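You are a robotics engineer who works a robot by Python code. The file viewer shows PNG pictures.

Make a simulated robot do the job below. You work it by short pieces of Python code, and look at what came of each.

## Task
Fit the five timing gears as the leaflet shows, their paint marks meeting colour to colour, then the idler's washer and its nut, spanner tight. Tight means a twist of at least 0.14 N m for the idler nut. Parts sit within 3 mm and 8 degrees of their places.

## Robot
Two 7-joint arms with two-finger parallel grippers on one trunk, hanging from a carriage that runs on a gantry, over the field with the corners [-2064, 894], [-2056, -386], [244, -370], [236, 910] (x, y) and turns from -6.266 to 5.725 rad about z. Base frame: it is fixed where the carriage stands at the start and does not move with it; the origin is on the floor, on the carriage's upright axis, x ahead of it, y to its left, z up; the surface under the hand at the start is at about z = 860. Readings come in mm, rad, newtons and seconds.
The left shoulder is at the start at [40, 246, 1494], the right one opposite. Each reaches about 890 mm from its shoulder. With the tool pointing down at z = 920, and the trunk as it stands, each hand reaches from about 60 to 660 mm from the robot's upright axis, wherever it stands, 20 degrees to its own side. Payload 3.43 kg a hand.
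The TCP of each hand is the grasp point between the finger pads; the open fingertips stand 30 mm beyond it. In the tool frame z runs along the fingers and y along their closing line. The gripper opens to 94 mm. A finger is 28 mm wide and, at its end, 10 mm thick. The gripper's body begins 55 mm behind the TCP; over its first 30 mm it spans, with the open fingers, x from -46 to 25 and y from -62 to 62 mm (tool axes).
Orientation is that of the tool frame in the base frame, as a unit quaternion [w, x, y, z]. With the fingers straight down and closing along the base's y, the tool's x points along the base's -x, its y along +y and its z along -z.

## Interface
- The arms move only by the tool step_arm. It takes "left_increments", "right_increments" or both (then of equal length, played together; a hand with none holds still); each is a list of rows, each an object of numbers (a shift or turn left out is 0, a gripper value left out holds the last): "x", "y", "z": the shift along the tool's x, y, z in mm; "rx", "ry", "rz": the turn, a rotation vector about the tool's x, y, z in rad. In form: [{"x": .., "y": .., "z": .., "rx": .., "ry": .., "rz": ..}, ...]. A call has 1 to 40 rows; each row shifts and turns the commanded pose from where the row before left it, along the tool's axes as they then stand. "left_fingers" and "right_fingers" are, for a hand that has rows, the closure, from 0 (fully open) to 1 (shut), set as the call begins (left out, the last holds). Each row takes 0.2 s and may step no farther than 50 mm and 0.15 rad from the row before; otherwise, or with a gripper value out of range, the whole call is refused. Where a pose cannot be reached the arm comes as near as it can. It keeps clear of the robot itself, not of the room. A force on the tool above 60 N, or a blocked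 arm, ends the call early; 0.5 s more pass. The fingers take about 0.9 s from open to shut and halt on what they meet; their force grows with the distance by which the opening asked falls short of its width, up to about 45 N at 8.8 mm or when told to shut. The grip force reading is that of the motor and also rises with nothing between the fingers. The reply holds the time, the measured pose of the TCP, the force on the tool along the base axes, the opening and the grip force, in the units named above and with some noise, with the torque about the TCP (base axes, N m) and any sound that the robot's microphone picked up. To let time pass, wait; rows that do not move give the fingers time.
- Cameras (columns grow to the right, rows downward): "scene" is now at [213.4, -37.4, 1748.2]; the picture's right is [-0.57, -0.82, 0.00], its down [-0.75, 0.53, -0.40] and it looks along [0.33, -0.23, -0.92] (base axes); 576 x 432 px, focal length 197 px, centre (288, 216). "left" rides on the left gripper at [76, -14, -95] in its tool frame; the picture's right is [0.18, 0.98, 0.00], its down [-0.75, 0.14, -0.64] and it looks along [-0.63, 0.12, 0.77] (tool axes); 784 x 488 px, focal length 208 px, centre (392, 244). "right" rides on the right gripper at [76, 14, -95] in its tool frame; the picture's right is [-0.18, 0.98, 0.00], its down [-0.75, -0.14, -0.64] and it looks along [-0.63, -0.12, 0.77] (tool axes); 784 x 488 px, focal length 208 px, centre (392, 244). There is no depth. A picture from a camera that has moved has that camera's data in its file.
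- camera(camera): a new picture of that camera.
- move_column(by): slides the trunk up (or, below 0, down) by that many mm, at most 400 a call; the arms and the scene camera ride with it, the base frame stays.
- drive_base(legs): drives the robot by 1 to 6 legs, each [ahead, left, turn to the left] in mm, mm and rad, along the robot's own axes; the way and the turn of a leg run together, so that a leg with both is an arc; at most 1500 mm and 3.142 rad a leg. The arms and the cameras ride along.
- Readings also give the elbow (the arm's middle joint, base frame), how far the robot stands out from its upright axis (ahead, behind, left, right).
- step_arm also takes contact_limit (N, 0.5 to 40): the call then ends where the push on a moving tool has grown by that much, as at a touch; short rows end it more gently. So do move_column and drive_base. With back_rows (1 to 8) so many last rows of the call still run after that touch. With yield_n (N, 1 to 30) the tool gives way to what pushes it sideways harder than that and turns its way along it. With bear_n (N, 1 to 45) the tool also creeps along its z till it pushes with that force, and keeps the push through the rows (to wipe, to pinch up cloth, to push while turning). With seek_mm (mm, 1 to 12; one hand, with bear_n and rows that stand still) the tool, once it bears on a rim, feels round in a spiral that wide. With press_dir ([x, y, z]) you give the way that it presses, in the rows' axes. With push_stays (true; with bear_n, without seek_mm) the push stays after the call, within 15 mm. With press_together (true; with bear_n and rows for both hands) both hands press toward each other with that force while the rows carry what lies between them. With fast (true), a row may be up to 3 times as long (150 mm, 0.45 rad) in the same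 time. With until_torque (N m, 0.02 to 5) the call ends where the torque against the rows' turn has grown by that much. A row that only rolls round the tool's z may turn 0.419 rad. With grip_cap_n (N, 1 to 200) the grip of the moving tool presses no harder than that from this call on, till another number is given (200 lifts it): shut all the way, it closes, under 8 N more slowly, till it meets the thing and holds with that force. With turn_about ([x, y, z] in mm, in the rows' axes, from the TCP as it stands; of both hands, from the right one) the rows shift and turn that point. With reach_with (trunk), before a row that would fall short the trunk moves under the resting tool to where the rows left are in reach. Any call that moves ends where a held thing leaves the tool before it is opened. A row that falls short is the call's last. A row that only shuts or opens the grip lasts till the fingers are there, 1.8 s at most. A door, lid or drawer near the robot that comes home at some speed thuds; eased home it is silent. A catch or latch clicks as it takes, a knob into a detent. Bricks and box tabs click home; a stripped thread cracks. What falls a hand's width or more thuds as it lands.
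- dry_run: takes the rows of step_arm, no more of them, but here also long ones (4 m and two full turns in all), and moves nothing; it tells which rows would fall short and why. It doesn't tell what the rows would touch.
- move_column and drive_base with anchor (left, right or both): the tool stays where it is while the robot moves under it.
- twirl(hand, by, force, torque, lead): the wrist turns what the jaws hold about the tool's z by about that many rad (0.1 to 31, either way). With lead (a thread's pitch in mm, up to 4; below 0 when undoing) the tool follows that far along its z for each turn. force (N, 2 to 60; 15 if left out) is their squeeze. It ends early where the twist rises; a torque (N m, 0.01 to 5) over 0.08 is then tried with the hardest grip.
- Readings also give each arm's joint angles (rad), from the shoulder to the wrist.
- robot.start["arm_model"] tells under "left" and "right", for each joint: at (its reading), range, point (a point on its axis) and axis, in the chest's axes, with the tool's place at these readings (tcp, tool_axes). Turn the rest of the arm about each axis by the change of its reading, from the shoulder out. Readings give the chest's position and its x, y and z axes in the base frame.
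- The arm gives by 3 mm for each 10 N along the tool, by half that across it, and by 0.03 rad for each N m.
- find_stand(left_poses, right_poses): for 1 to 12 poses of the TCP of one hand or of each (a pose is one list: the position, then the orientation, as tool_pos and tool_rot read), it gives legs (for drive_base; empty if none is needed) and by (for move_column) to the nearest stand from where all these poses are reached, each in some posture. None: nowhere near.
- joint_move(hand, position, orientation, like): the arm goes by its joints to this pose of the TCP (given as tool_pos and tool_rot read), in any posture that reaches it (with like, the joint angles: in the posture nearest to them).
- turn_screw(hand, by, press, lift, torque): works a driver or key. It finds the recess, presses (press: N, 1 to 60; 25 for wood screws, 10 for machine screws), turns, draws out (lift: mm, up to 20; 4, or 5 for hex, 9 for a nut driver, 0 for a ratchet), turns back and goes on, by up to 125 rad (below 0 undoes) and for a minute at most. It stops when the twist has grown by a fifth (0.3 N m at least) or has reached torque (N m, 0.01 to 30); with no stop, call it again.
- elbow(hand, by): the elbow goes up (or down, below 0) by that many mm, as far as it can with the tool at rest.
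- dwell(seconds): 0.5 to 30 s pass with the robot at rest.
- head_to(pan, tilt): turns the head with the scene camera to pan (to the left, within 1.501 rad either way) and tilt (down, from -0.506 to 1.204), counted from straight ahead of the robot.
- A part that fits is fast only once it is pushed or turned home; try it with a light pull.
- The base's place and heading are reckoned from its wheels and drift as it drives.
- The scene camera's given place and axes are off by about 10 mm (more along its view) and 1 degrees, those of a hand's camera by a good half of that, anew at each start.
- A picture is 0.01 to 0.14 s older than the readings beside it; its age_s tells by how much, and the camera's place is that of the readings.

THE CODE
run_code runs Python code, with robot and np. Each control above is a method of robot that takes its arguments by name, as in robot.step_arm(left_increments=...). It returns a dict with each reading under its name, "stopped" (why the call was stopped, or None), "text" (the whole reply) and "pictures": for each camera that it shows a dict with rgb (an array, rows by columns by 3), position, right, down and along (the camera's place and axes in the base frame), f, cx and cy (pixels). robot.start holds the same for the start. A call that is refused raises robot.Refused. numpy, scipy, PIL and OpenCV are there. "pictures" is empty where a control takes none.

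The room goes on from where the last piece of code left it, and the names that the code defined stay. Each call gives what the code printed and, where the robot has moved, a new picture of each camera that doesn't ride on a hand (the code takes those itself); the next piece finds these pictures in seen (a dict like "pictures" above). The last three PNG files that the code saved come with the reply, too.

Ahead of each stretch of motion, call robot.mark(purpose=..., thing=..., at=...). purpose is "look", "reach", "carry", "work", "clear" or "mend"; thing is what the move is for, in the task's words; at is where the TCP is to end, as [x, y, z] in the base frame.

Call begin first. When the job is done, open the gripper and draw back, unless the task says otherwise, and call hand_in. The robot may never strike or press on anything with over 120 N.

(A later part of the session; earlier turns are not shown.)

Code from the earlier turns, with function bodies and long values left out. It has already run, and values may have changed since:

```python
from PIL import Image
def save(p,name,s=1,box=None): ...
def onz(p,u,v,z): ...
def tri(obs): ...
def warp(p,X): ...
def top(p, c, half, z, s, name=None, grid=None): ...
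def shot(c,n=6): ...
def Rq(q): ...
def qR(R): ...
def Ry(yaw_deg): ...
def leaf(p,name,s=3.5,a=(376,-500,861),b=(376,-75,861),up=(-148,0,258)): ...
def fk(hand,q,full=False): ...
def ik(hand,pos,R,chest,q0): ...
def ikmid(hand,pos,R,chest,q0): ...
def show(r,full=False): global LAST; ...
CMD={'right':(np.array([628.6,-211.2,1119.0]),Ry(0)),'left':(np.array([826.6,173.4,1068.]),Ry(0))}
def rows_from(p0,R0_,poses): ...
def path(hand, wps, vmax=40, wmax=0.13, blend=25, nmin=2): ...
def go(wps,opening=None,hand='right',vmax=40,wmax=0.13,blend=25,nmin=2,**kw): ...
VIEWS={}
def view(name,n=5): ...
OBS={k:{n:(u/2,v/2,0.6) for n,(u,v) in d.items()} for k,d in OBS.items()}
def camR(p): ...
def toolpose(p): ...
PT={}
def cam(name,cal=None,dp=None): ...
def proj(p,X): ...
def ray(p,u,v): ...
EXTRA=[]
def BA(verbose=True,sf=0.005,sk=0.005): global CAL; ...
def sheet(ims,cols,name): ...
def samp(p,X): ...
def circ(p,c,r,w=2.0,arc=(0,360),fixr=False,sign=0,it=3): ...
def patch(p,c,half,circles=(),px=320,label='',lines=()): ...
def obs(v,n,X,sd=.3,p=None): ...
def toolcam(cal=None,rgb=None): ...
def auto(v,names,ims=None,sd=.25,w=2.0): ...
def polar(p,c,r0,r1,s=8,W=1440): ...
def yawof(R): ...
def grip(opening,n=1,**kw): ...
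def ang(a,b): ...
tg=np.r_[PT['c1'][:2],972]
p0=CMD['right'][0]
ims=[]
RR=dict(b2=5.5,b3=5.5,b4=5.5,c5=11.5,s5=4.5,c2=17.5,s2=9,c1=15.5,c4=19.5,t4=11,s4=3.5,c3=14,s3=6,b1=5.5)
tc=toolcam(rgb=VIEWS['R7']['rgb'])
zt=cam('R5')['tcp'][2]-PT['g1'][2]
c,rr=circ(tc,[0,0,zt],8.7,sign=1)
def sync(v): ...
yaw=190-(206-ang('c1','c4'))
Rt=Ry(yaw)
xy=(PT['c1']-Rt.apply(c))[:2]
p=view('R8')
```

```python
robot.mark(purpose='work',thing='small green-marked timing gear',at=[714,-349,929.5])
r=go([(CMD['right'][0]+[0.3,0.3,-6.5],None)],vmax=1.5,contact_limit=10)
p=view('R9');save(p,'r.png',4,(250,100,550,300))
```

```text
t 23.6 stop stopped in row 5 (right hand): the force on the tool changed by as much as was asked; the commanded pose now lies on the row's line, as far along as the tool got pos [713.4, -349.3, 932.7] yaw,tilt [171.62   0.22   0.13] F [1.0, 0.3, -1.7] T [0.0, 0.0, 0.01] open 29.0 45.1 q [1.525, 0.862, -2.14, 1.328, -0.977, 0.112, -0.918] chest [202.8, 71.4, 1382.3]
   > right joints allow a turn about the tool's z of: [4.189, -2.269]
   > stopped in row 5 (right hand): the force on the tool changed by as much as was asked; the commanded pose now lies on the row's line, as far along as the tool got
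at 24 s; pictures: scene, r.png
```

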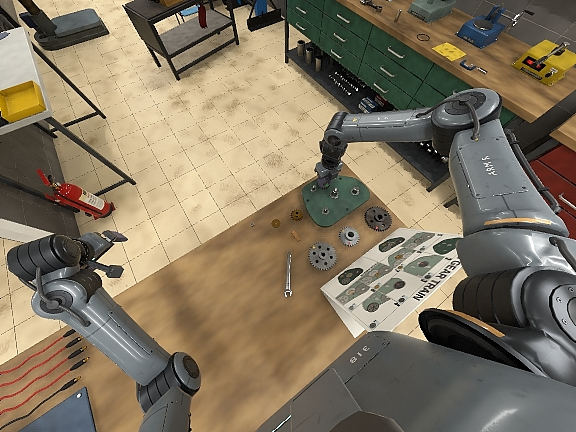

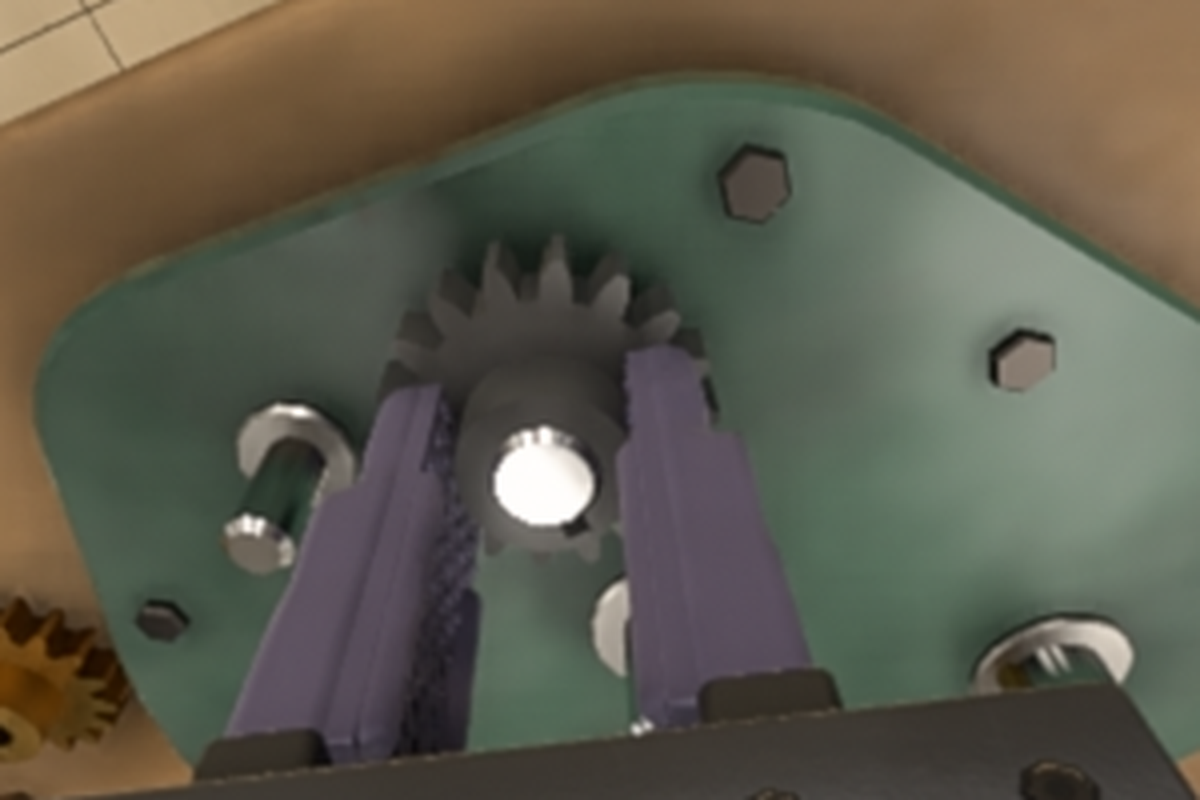

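```python
for n,(a,b) in dict(b4=(755.5,186),b3=(1023.5,363.5),b2=(160,624),c5=(296,458),s5=(258,549.5)).items(): OBS.setdefault('R9',{})[n]=(250+a/4,100+b/4,.3)
OBS['R9']['s1']=(250+545/4,100+485/4,.4)
BA(False);print(PT['s1'],PT['c1'])
p=cam('R9');print(p['tcp'],yawof(p['R']))
hub=p['tcp']+p['R'].apply(c);print('hub top',hub)
ims=[patch(p,PT[n],max(12,RR[n]*1.5),[(PT[n],RR[n])],px=400,label=n) for n in ['b2','b3','b4','c5','s5']]
ims.append(patch(p,hub,20,[(hub,8.8),(hub,15),(np.r_[PT['c1'][:2],915.1],7)],px=400))
ims.append(patch(p,PT['c2'],25,[(PT['c2'],17)],px=400))
ims.append(patch(p,PT['c4'],25,[(PT['c4'],19)],px=400))
sheet(ims,4,'a.png');save(p,'r.png',14,(350,180,420,250))
```

```text
cal [-3.51  2.    1.75] [-0.16  0.24 -0.33] [-0.13  0.03] sd [0.51 0.33 0.6 ] [0.1  0.09 0.09] [0.25 0.08]
R0 [0.04 0.25 0.03] [ 0.01 -0.01 -0.05] rms 0.38 [('ring', np.float64(1.0))]
R1 [-0.2   0.07  0.58] [-0.01  0.03  0.02] rms 0.21 []
R2 [-0.31 -0.25 -0.31] [-0.01  0.03 -0.12] rms 0.28 []
R3 [-0.15 -0.26 -0.1 ] [ 0.07 -0.02 -0.04] rms 0.19 []
R4 [ 0.01 -0.4   0.11] [-0.02  0.01  0.02] rms 0.02 []
R7 [-0.05  0.15  0.03] [0.02 0.05 0.07] rms 0.24 []
R5 [ 0.34  0.08 -0.16] [-0.    0.    0.04] rms 0.03 []
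R9 [ 0.38  0.62 -0.15] [-0.06  0.01  0.01] rms 0.32 []
[ 714.46 -348.48  915.52] [ 714.64 -348.72  886.61]
[ 713.91 -348.96  932.38] [171.66   0.18   0.27]
hub top [ 714.16 -348.68  913.68]
at 24 s; pictures: a.png, r.png
```

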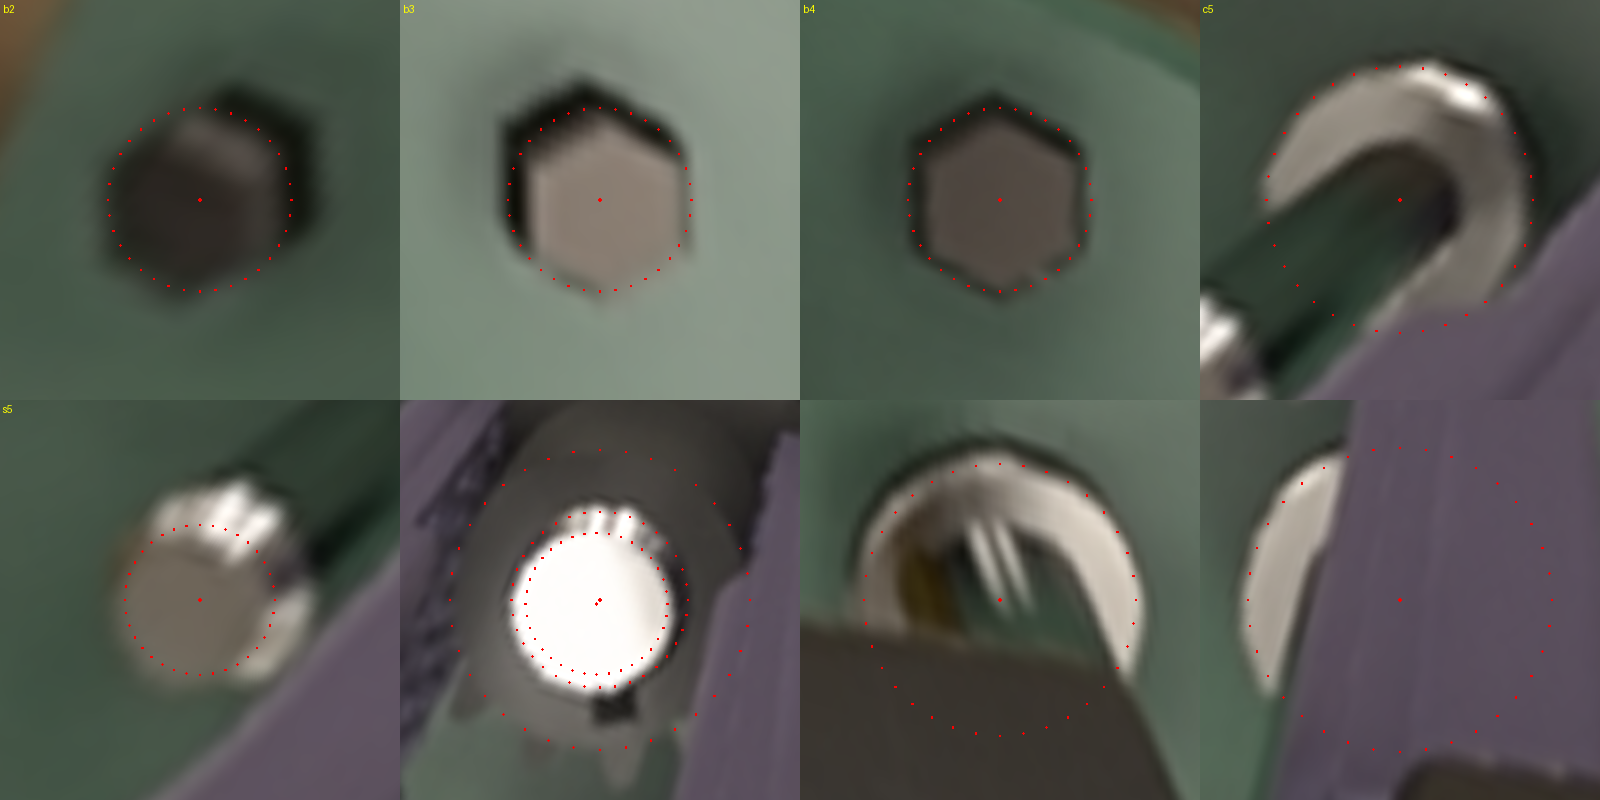

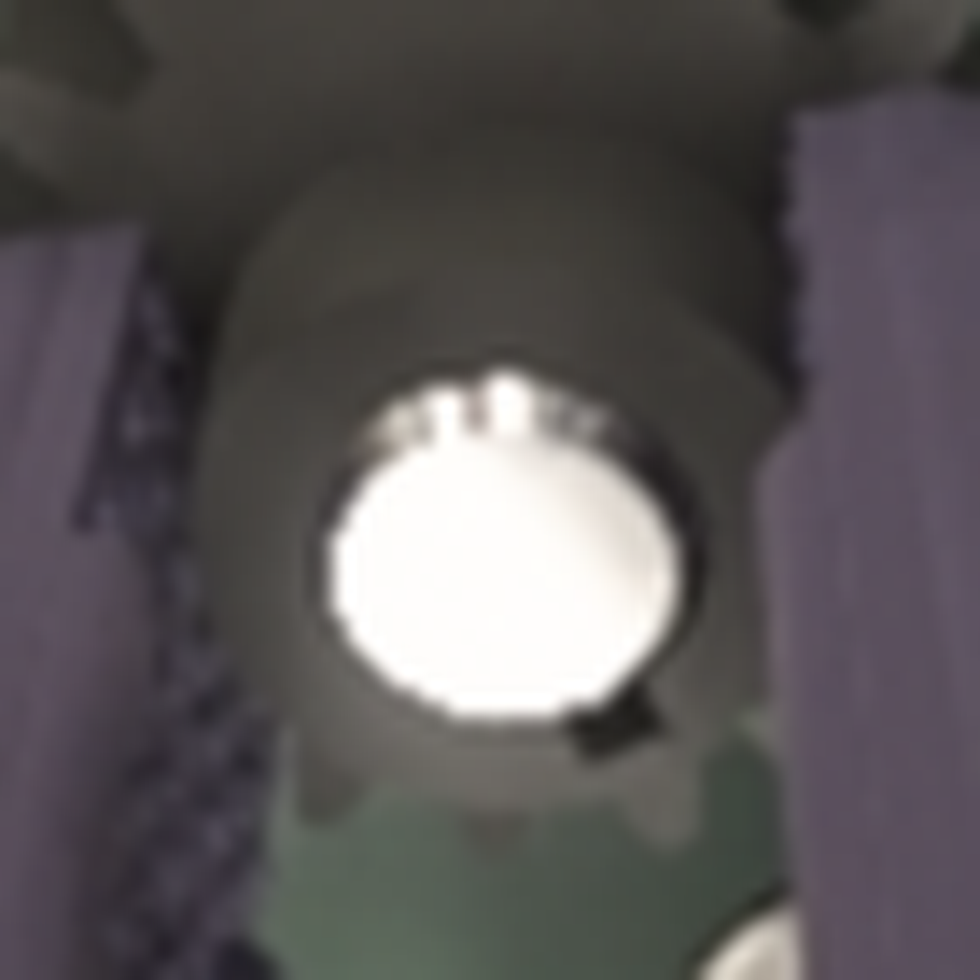

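```python
def toothlines(c,N,ph,r,z0,z1):
    return [[(c[0]+r*np.cos(a),c[1]+r*np.sin(a),z) for z in (z0,z1)] for a in np.radians(ph+np.arange(N)*360/N)]
ims=[]
for z in (860,858):
    ims.append(patch(cam('R5'),np.r_[PT['g5'][:2],z],36,[(np.r_[PT['g5'][:2],z],27)],px=520,label=str(z)))
    ims.append(patch(cam('R3'),np.r_[PT['g1'][:2],z],36,[(np.r_[PT['g1'][:2],z],30)],px=520))
    ims.append(patch(cam('R7'),np.r_[PT['w'][:2],z],36,[(np.r_[PT['w'][:2],z],18.5)],px=520))
sheet(ims,3,'a.png')
```

```text
at 24 s; pictures: a.png
```

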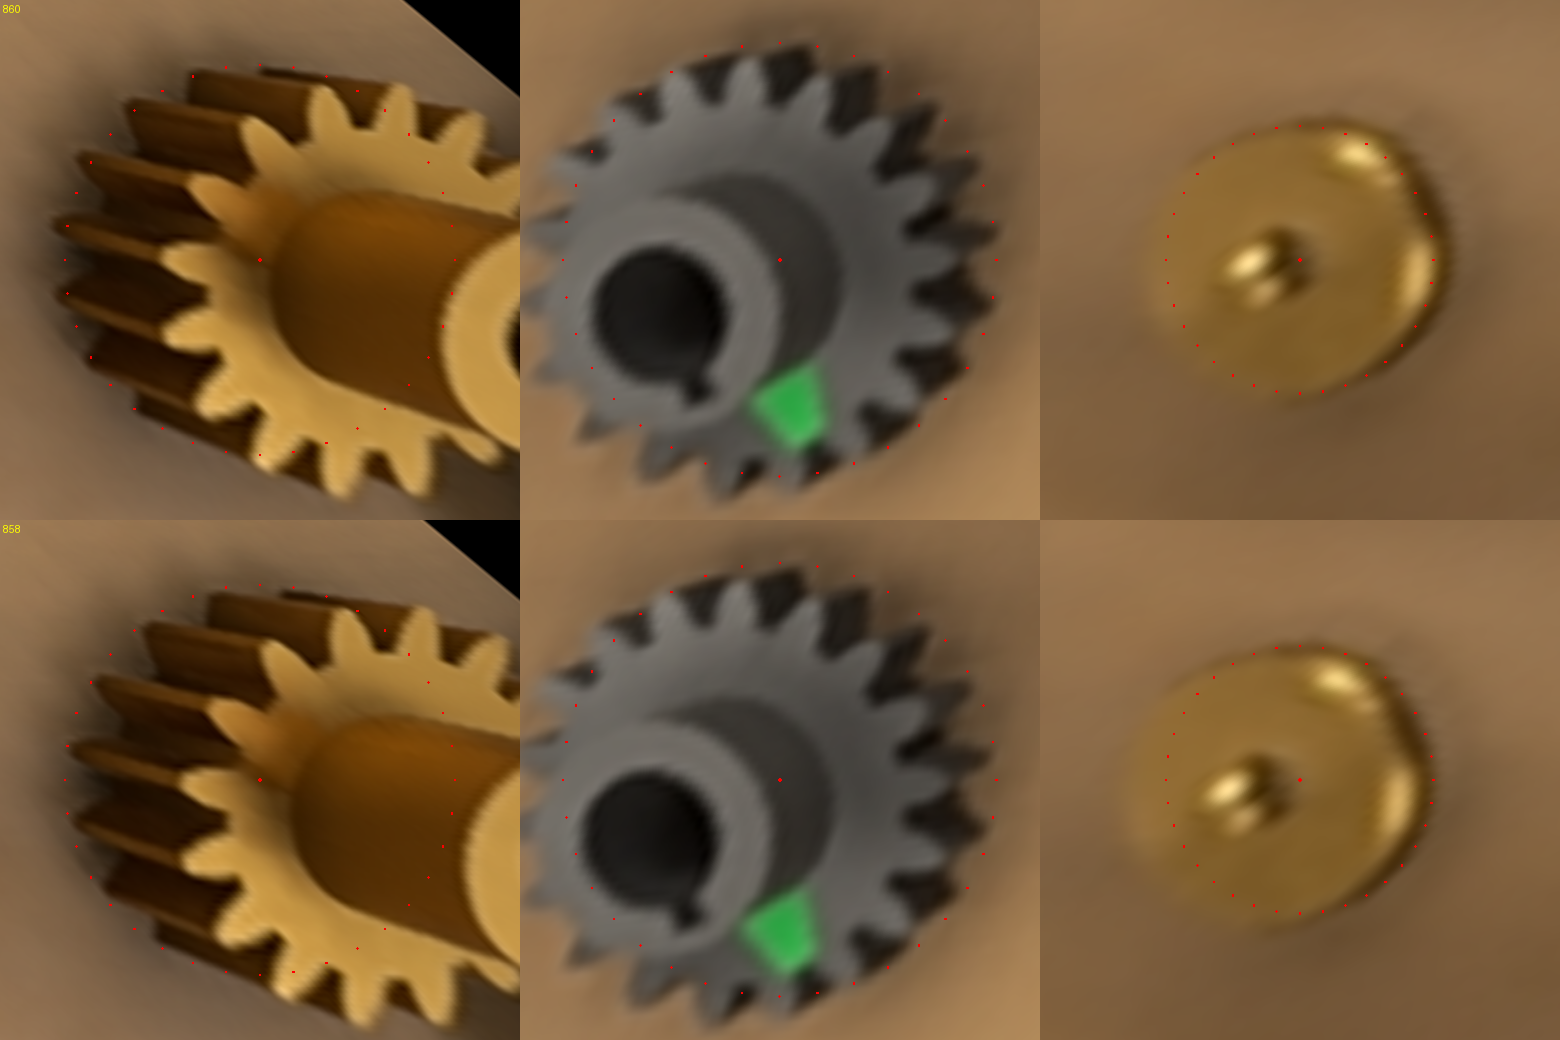

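```python
ims=[]
for g,vs,r0,r1 in (('g2',['R0','R1'],40,60),('g3',['R0','R1','R3'],40,60),('g4',['R0','R1','R4'],25,45)):
    for v in vs: ims.append(polar(cam(v),np.r_[PT[g][:2],870],r0,r1,s=7))
sheet(ims,1,'a.png')
c3=onz(cam('R2'),*OBS['R2']['c3'][:2],887.5);s3=onz(cam('R2'),*OBS['R2']['s3'][:2],915.3);print(c3,s3,np.linalg.norm((s3-PT['c4'])[:2]),np.linalg.norm((PT['c2']-PT['c4'])[:2]),np.linalg.norm((PT['c1']-PT['c4'])[:2]),np.linalg.norm((PT['c1']-PT['c5'])[:2]))
sheet([patch(cam(v),s3,30,[(s3,6),(np.r_[s3[:2],887.5],14)],px=500) for v in ('R1','R2','R4')],3,'b.png')
```

```text
[ 604.98 -274.53  887.5 ] [ 605.14 -275.43  915.3 ] 92.65656257897197 93.35385135867462 66.34685827210981 51.411625040970264
at 24 s; pictures: a.png, b.png
```

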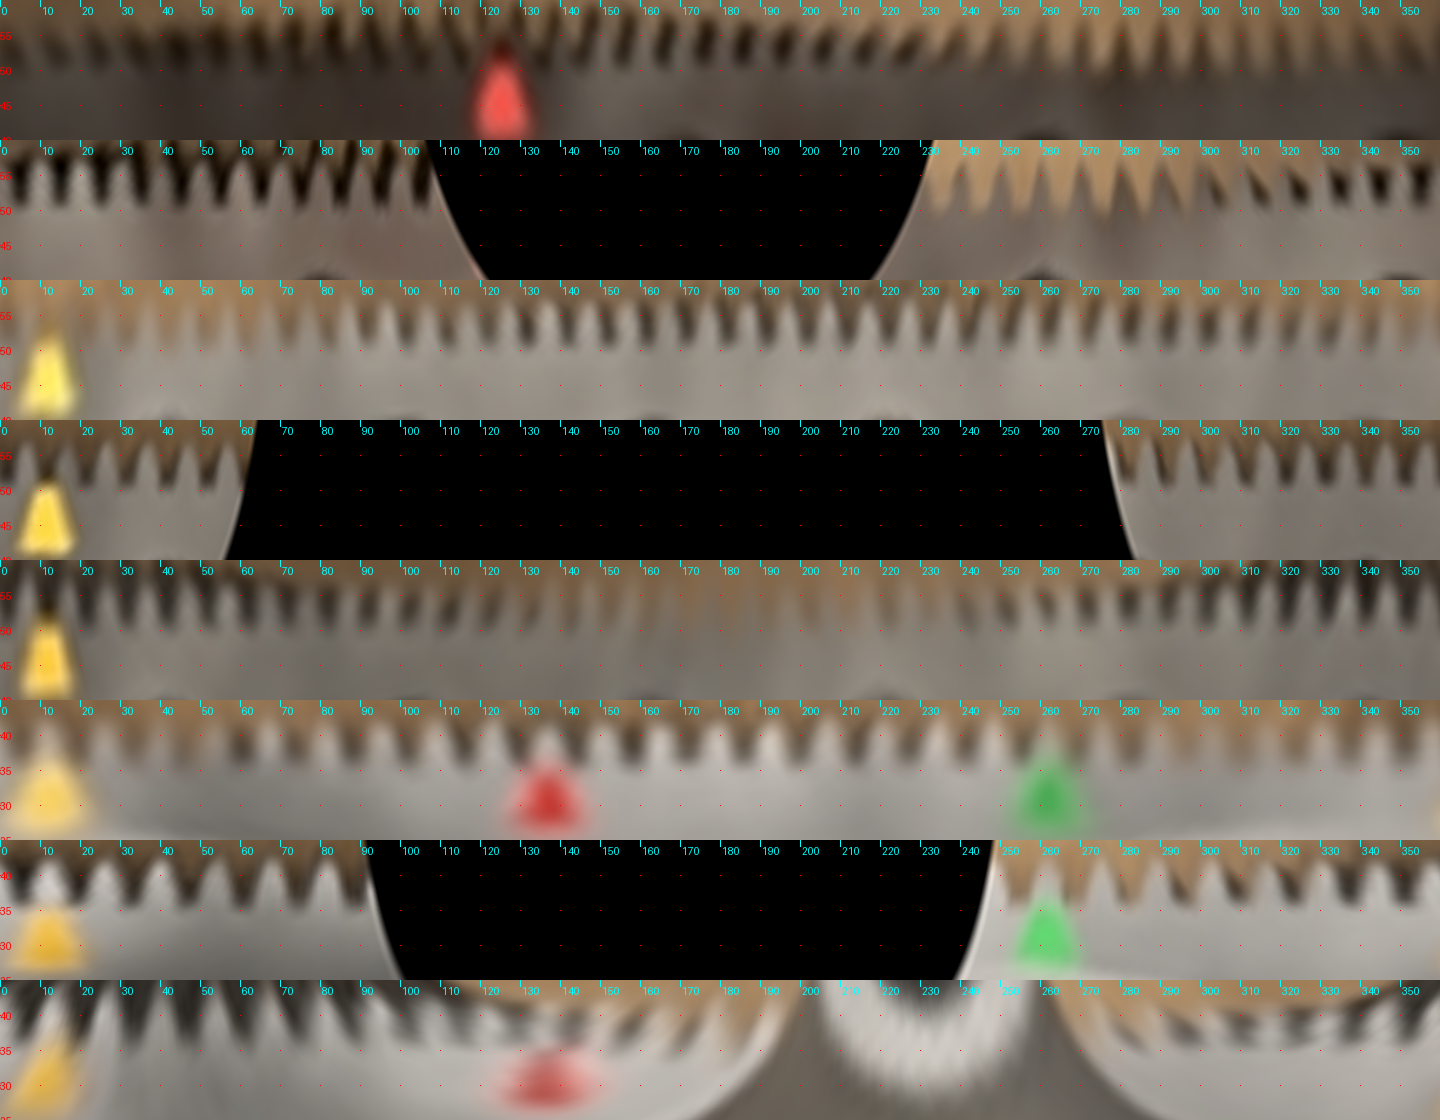

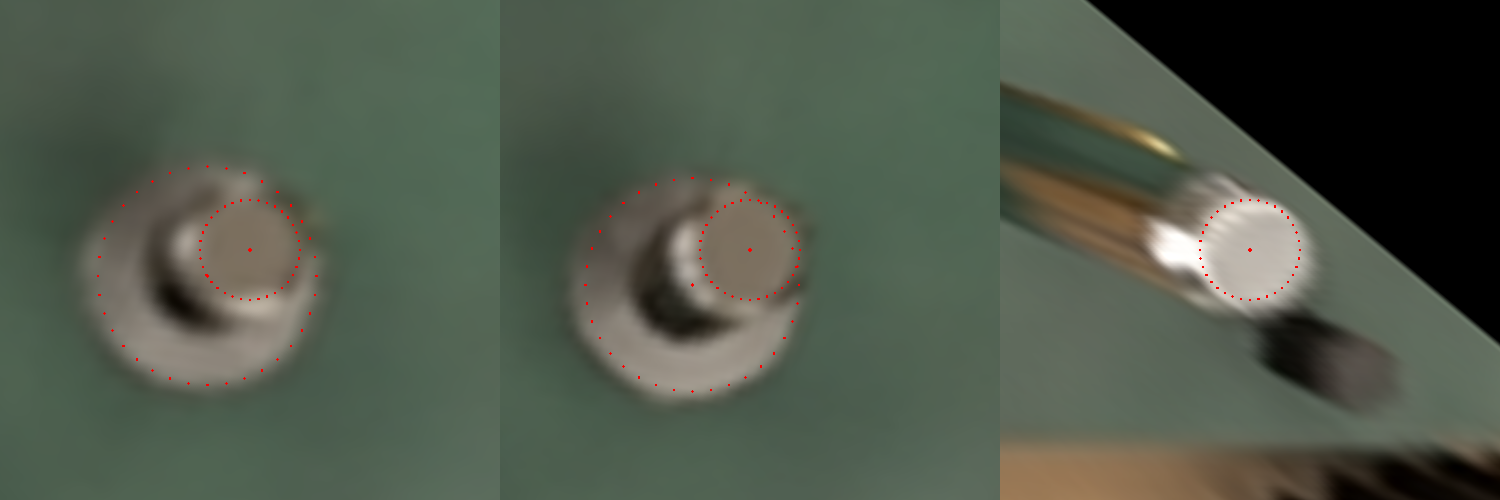

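```python
obs('R1','s3',s3+[-.1,.0,0]);obs('R4','s3',s3+[-.5,-.8,0],.5)
robot.mark(purpose='clear',thing='small green-marked timing gear',at=[714,-349,985])
sync('R9');r=grip(44)
p0=CMD['right'][0];tg=np.r_[PT['g2'][:2],925]
robot.mark(purpose='reach',thing='dark red-marked timing gear',at=[tg[0],tg[1],902.5])
r=go([(np.r_[p0[:2],992],None),(np.r_[tg[:2],985],Ry(171)),(tg,None)],opening=60,blend=35)
p=view('R10');save(p,'r.png',2)
ims=[];auto('R10',['g2','g4','g3'],ims);BA(False);print(PT['g2'],cam('R10')['tcp'])
sheet(ims,3,'a.png');polar(cam('R10'),np.r_[PT['g2'][:2],870],15,60).save('b.png')
```

```text
t 24.3 stop None pos [713.0, -349.8, 931.8] yaw,tilt [171.62   0.22   0.13] F [-0.9, 0.3, -0.1] T [0.0, 0.01, 0.0] open 43.9 0.1 q [1.525, 0.866, -2.14, 1.33, -0.976, 0.112, -0.92] chest [202.8, 71.3, 1382.4]
   > left_mean force: [0.1, -0.11, 0.01]
   > right_mean force: [0.42, 0.35, -0.38]
   > right joints allow a turn about the tool's z of: [4.189, -2.269]
t 27.0 stop None pos [460.1, -449.5, 926.1] yaw,tilt [171.28   0.26  -0.44] F [-0.5, -0.4, 0.0] T [0.0, 0.01, 0.0] open 60.0 0.0 q [1.539, 1.646, -2.208, 1.92, -0.939, -0.216, -1.211] chest [202.9, 71.3, 1382.4]
   > right joints allow a turn about the tool's z of: [4.189, -1.745]
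cal [-3.59  1.96  1.8 ] [-0.15  0.24 -0.36] [-0.18  0.03] sd [0.48 0.31 0.59] [0.09 0.08 0.08] [0.24 0.08]
R0 [-0.24 -0.03  0.16] [ 0.01 -0.02 -0.05] rms 0.39 [('ring', np.float64(1.0))]
R1 [-0.14  0.08  0.71] [-0.02  0.03  0.03] rms 0.19 []
R2 [-0.34 -0.31 -0.34] [-0.01  0.02 -0.11] rms 0.27 []
R3 [-0.22 -0.36 -0.18] [ 0.05 -0.03 -0.04] rms 0.19 []
R4 [-0.1  -0.41  0.08] [0.   0.01 0.02] rms 0.05 []
R7 [ 0.05 -0.02 -0.06] [0.   0.05 0.08] rms 0.24 []
R5 [ 0.25  0.11 -0.25] [0.   0.01 0.04] rms 0.03 []
R9 [ 0.51  0.43 -0.24] [-0.07  0.01  0.01] rms 0.32 []
R10 [0.04 0.49 0.17] [ 0.02  0.   -0.01] rms 0.04 []
[ 459.76 -448.87  883.16] [ 459.95 -448.84  925.95]
at 27 s; pictures: scene, r.png, a.png, b.png
```

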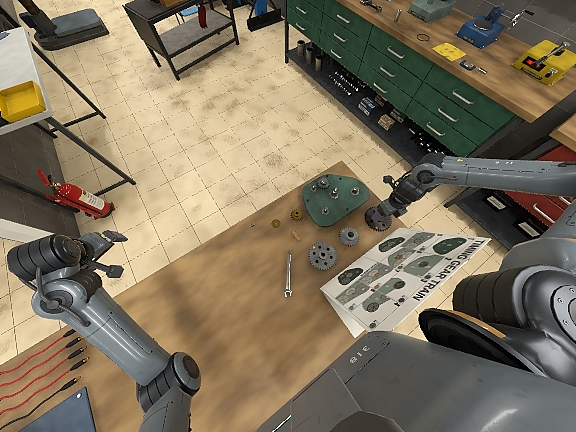

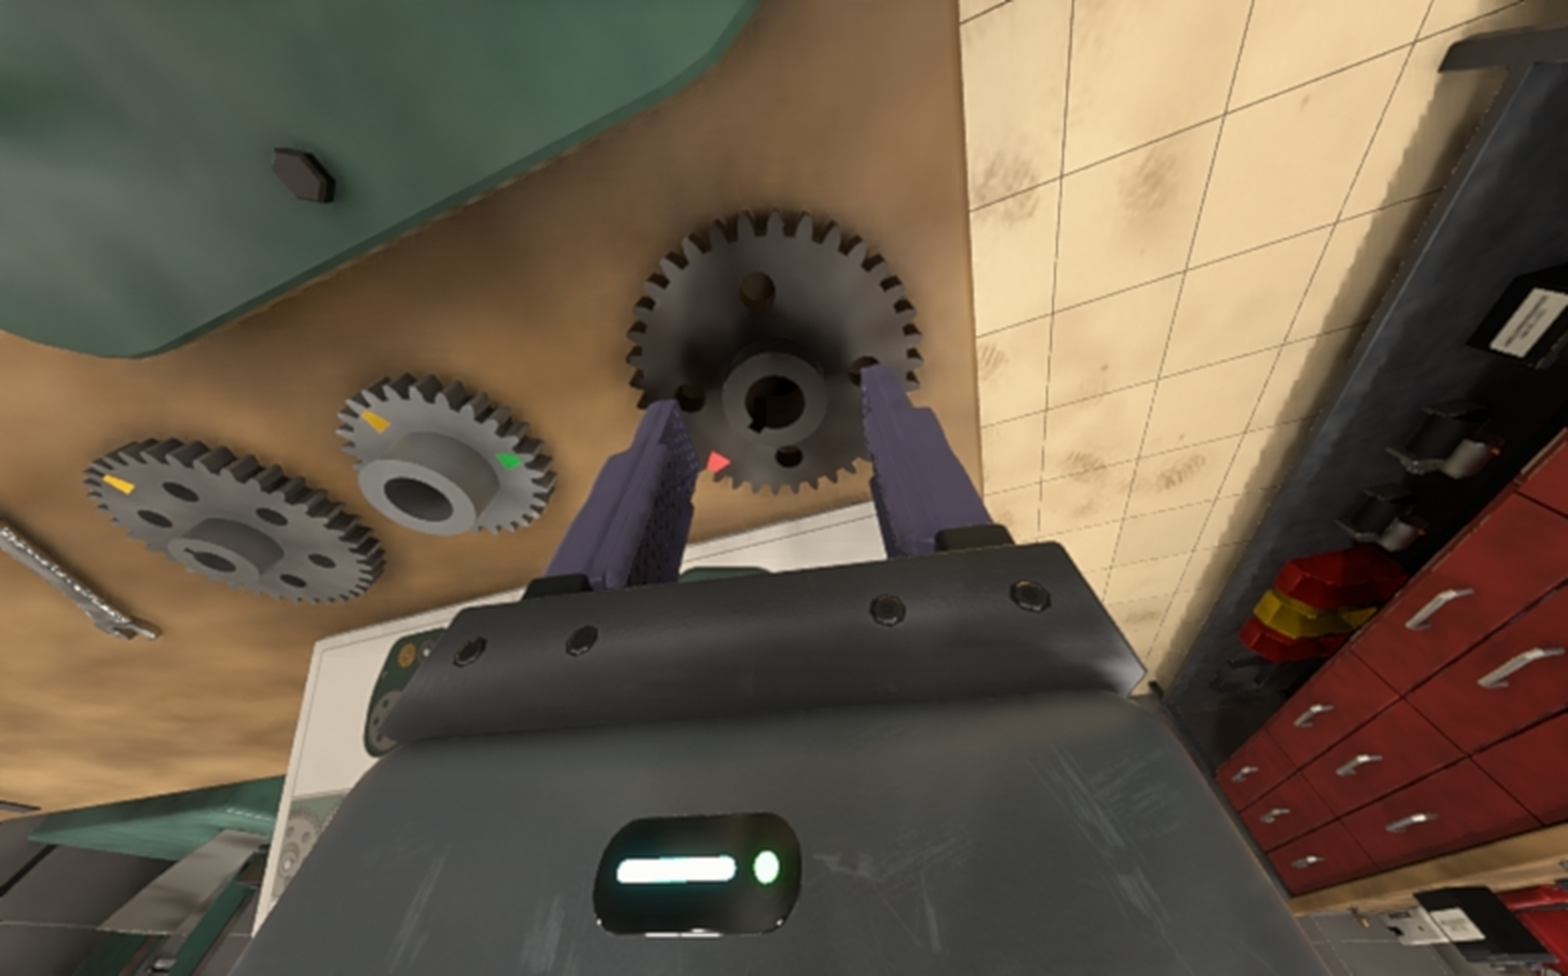

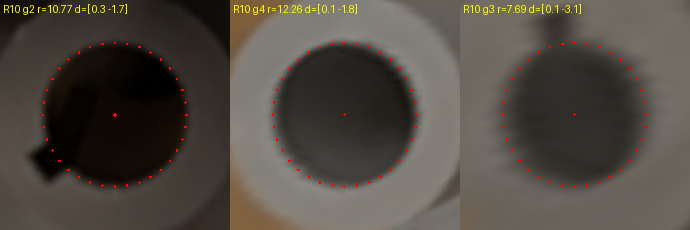

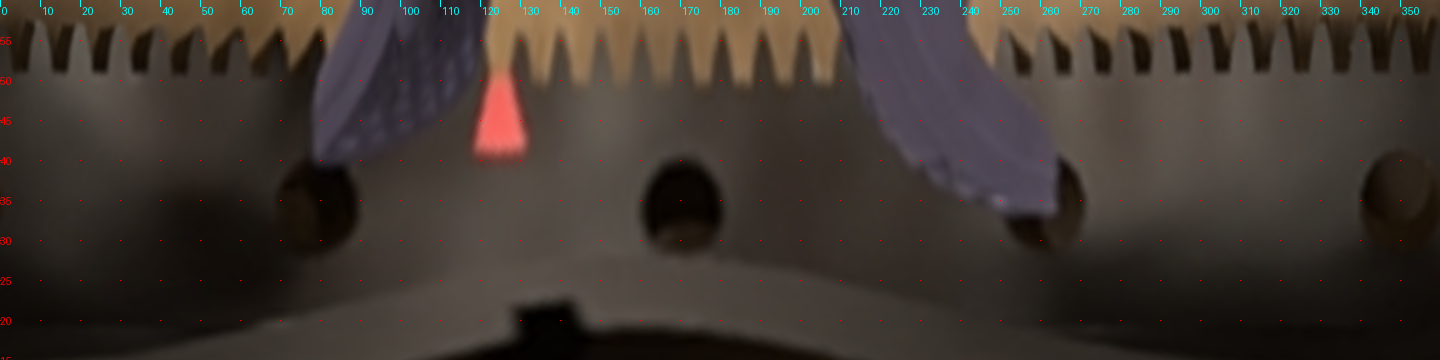

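```python
OBS['R10']['b1']=(300/2,177/2,.5)
sync('R10');yg=yawof(CMD['right'][1])[0]
r=go([(np.r_[PT['g2'][:2],902],Ry(yg))],vmax=15)
assert not r['stopped']
r=grip(0);p=view('R11')
assert 33<r['right_opening']<44
yaw=yg-(125.0-ang('c2','c4'))
tg=np.r_[PT['c2'][:2],970]
robot.mark(purpose='carry',thing='dark red-marked timing gear',at=[tg[0],tg[1],932])
p0=CMD['right'][0]
r=go([(np.r_[p0[:2],985],Ry(yg-8)),(tg+[0,0,18],Ry(yaw)),(tg,None)],blend=35,vmax=30)
p=view('R12');save(p,'r.png',2)
top(cam('R12'),(650,-385),(115,125),887.3,6,'a.png',10)
```

```text
t 28.0 stop None pos [459.6, -448.7, 902.3] yaw,tilt [171.17  -0.45  -0.15] F [0.2, 0.1, 2.1] T [0.1, 0.01, -0.02] open 60.2 0.0 q [1.487, 1.595, -2.25, 1.876, -0.824, -0.209, -1.216] chest [202.8, 71.1, 1382.4]
   > right joints allow a turn about the tool's z of: [4.189, -1.745]
t 28.7 stop None pos [460.2, -450.2, 902.0] yaw,tilt [171.28  -0.22  -0.13] F [0.5, -0.3, 3.4] T [0.13, -0.04, 0.05] open 37.7 45.2 q [1.487, 1.595, -2.248, 1.873, -0.826, -0.206, -1.22] chest [203.0, 71.0, 1382.3]
   > left_mean force: [-0.21, -0.03, -0.04]
   > right_mean force: [0.5, -0.11, 3.31]
   > right joints allow a turn about the tool's z of: [4.189, -1.745]
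t 30.0 stop stopped in row 5 (right hand): the held thing left the tool; the commanded pose is now the measured one pos [479.1, -447.6, 983.9] yaw,tilt [155.76  -0.29  -0.3 ] F [0.7, 0.1, 0.0] T [0.0, 0.0, -0.01] open 0.0 32.0 q [1.492, 1.693, -1.955, 1.986, -1.136, -0.178, -0.892] chest [202.6, 71.3, 1382.4]
   > right joints allow a turn about the tool's z of: [3.84, -2.094]
   > stopped in row 5 (right hand): the held thing left the tool; the commanded pose is now the measured one
at 30 s; pictures: scene, r.png, a.png
```

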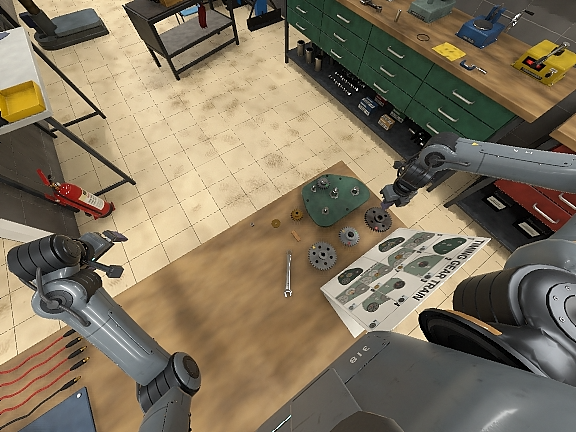

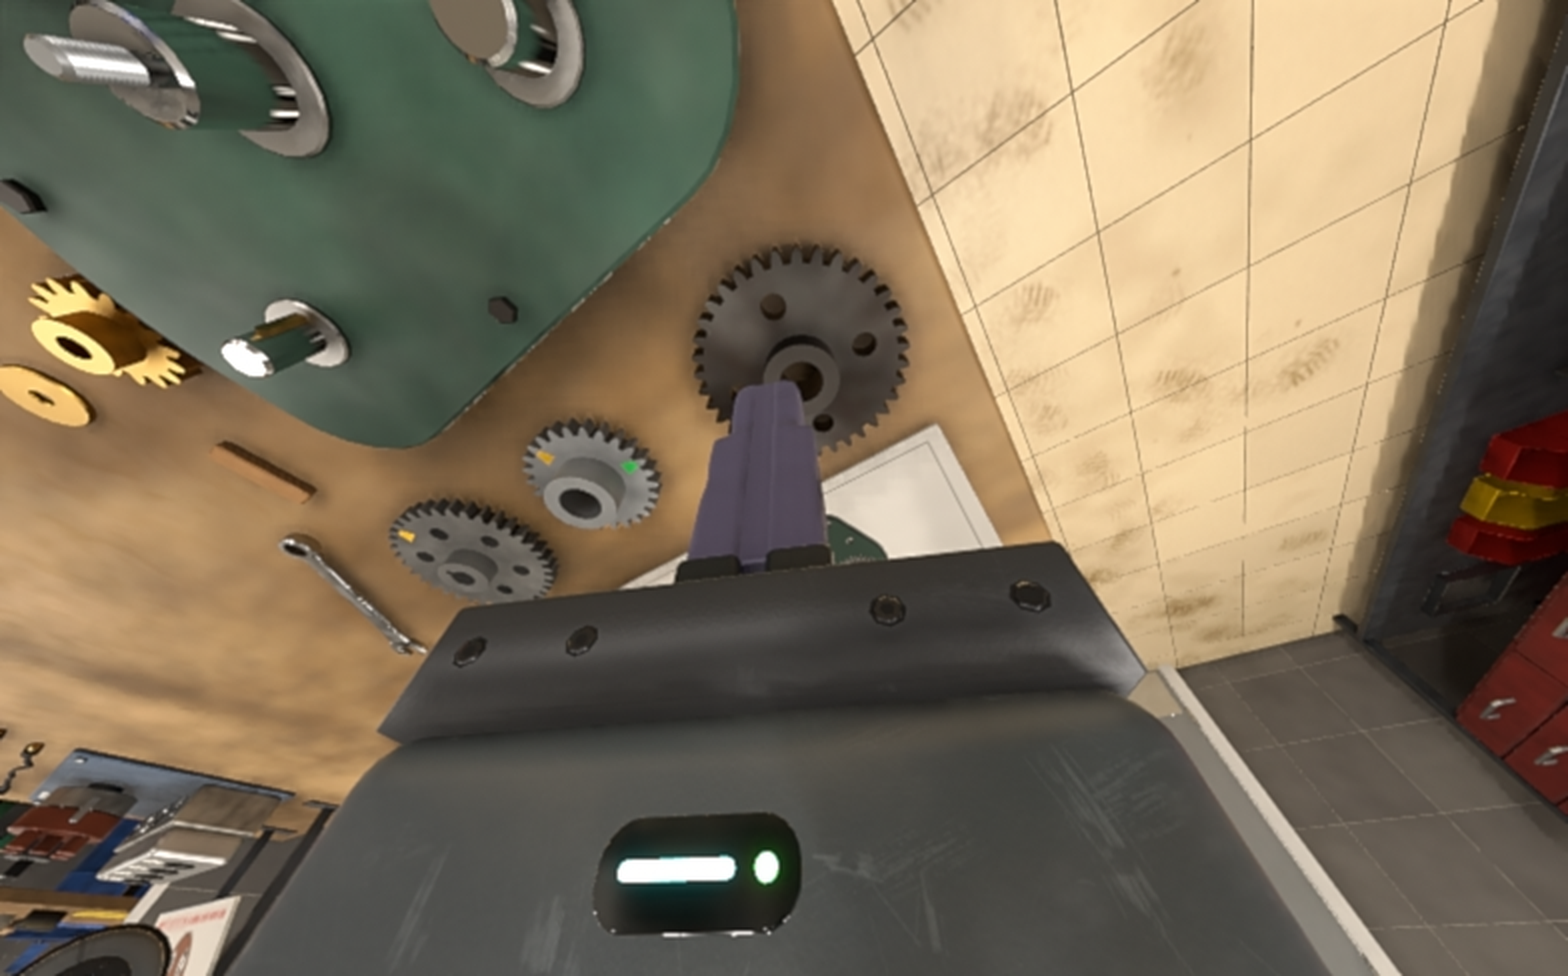

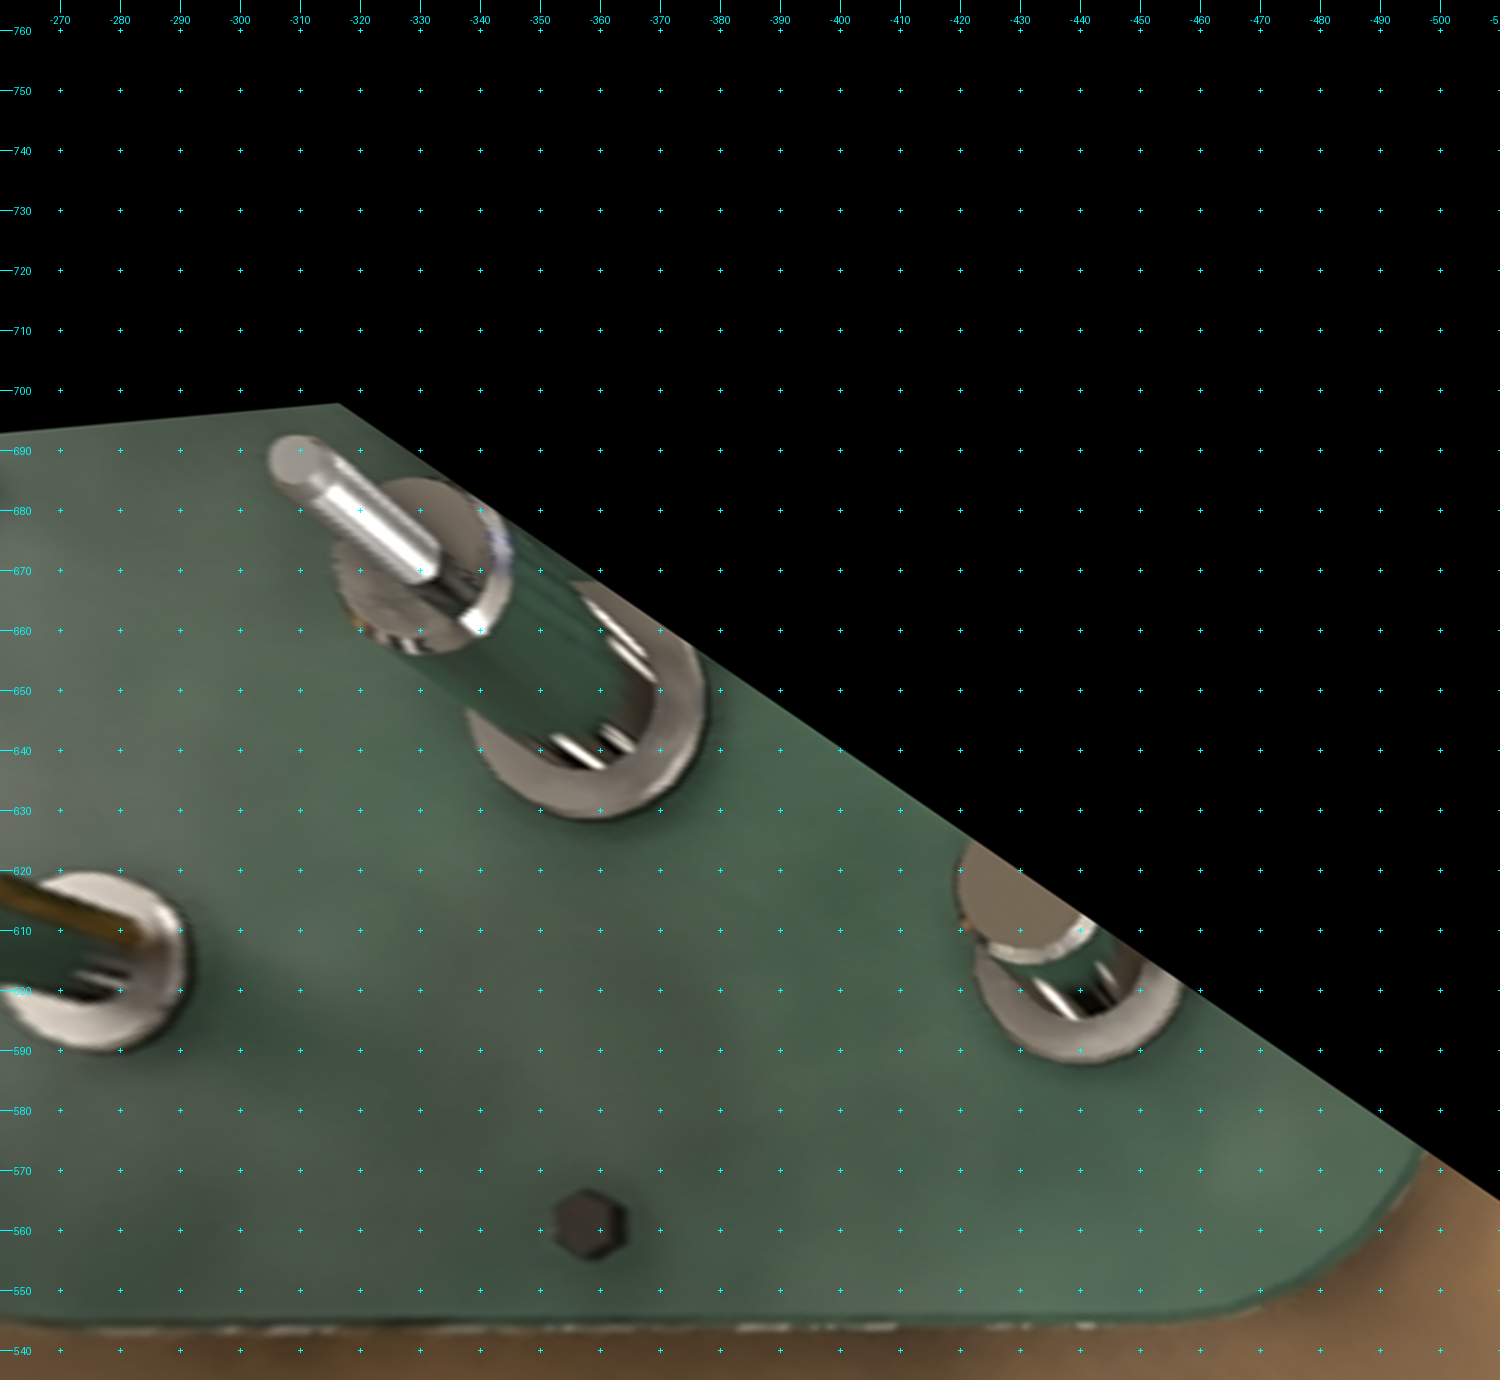

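```python
ims=[];auto('R12',['g4','g3','g5'],ims,.3)
for n,(a,b) in dict(s4=(294,460),b1=(583,1224),c4=(585,699),c3=(88,960)).items(): obs('R12',n,[765-b/6,-260-a/6,887.3])
BA(False)
p=cam('R12')
cc,rr=circ(p,PT['g2'],10.7,w=3,arc=(200,400),sign=1,fixr=True);print(cc,rr,PT['g2'])
sheet([patch(cam(v),np.r_[PT['g2'][:2],869.5],66,[(PT['g2'],10.7),(PT['g2'],19),(np.r_[PT['g2'][:2],869.5],57)],px=530,label=v) for v in ('R10','R11','R12')],3,'a.png')
sheet([polar(cam('R10'),np.r_[PT['g2'][:2],869.5],25,60),polar(cam('R11'),np.r_[PT['g2'][:2],869.5],25,60),polar(p,np.r_[cc[:2],869.5],25,60)],1,'b.png')
im=Image.fromarray((255*(VIEWS['R11']['rgb']/255.)**.6).astype(np.uint8)).crop((300,150,480,300)).resize((1440,1200),Image.LANCZOS);im.save('c.png')
```

```text
cal [-3.39  1.95  1.71] [-0.18  0.26 -0.36] [-0.1  0. ] sd [0.44 0.3  0.56] [0.08 0.07 0.07] [0.2  0.06]
R0 [-0.45 -0.07  0.15] [ 0.01 -0.02 -0.03] rms 0.41 [('ring', np.float64(1.0))]
R1 [-0.2   0.1   0.75] [-0.02  0.05  0.03] rms 0.18 []
R2 [-0.35 -0.34 -0.36] [-0.01  0.02 -0.1 ] rms 0.26 []
R3 [-0.11 -0.42 -0.15] [ 0.06 -0.03 -0.05] rms 0.2 []
R4 [-0.07 -0.45  0.1 ] [-0. -0.  0.] rms 0.04 []
R7 [ 0.07  0.12 -0.02] [-0.    0.05  0.07] rms 0.25 []
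R5 [ 0.25  0.05 -0.24] [0.   0.   0.02] rms 0.02 []
R9 [ 0.5   0.56 -0.16] [-0.07  0.01  0.01] rms 0.31 []
R10 [-0.22  0.88 -0.01] [ 0.01 -0.   -0.  ] rms 0.11 []
R12 [ 0.21 -0.37  0.02] [0.01 0.02 0.01] rms 0.09 []
[ 457.23 -446.84  883.64] 10.700329713533812 [ 459.87 -448.61  883.64]
at 30 s; pictures: a.png, b.png, c.png
```

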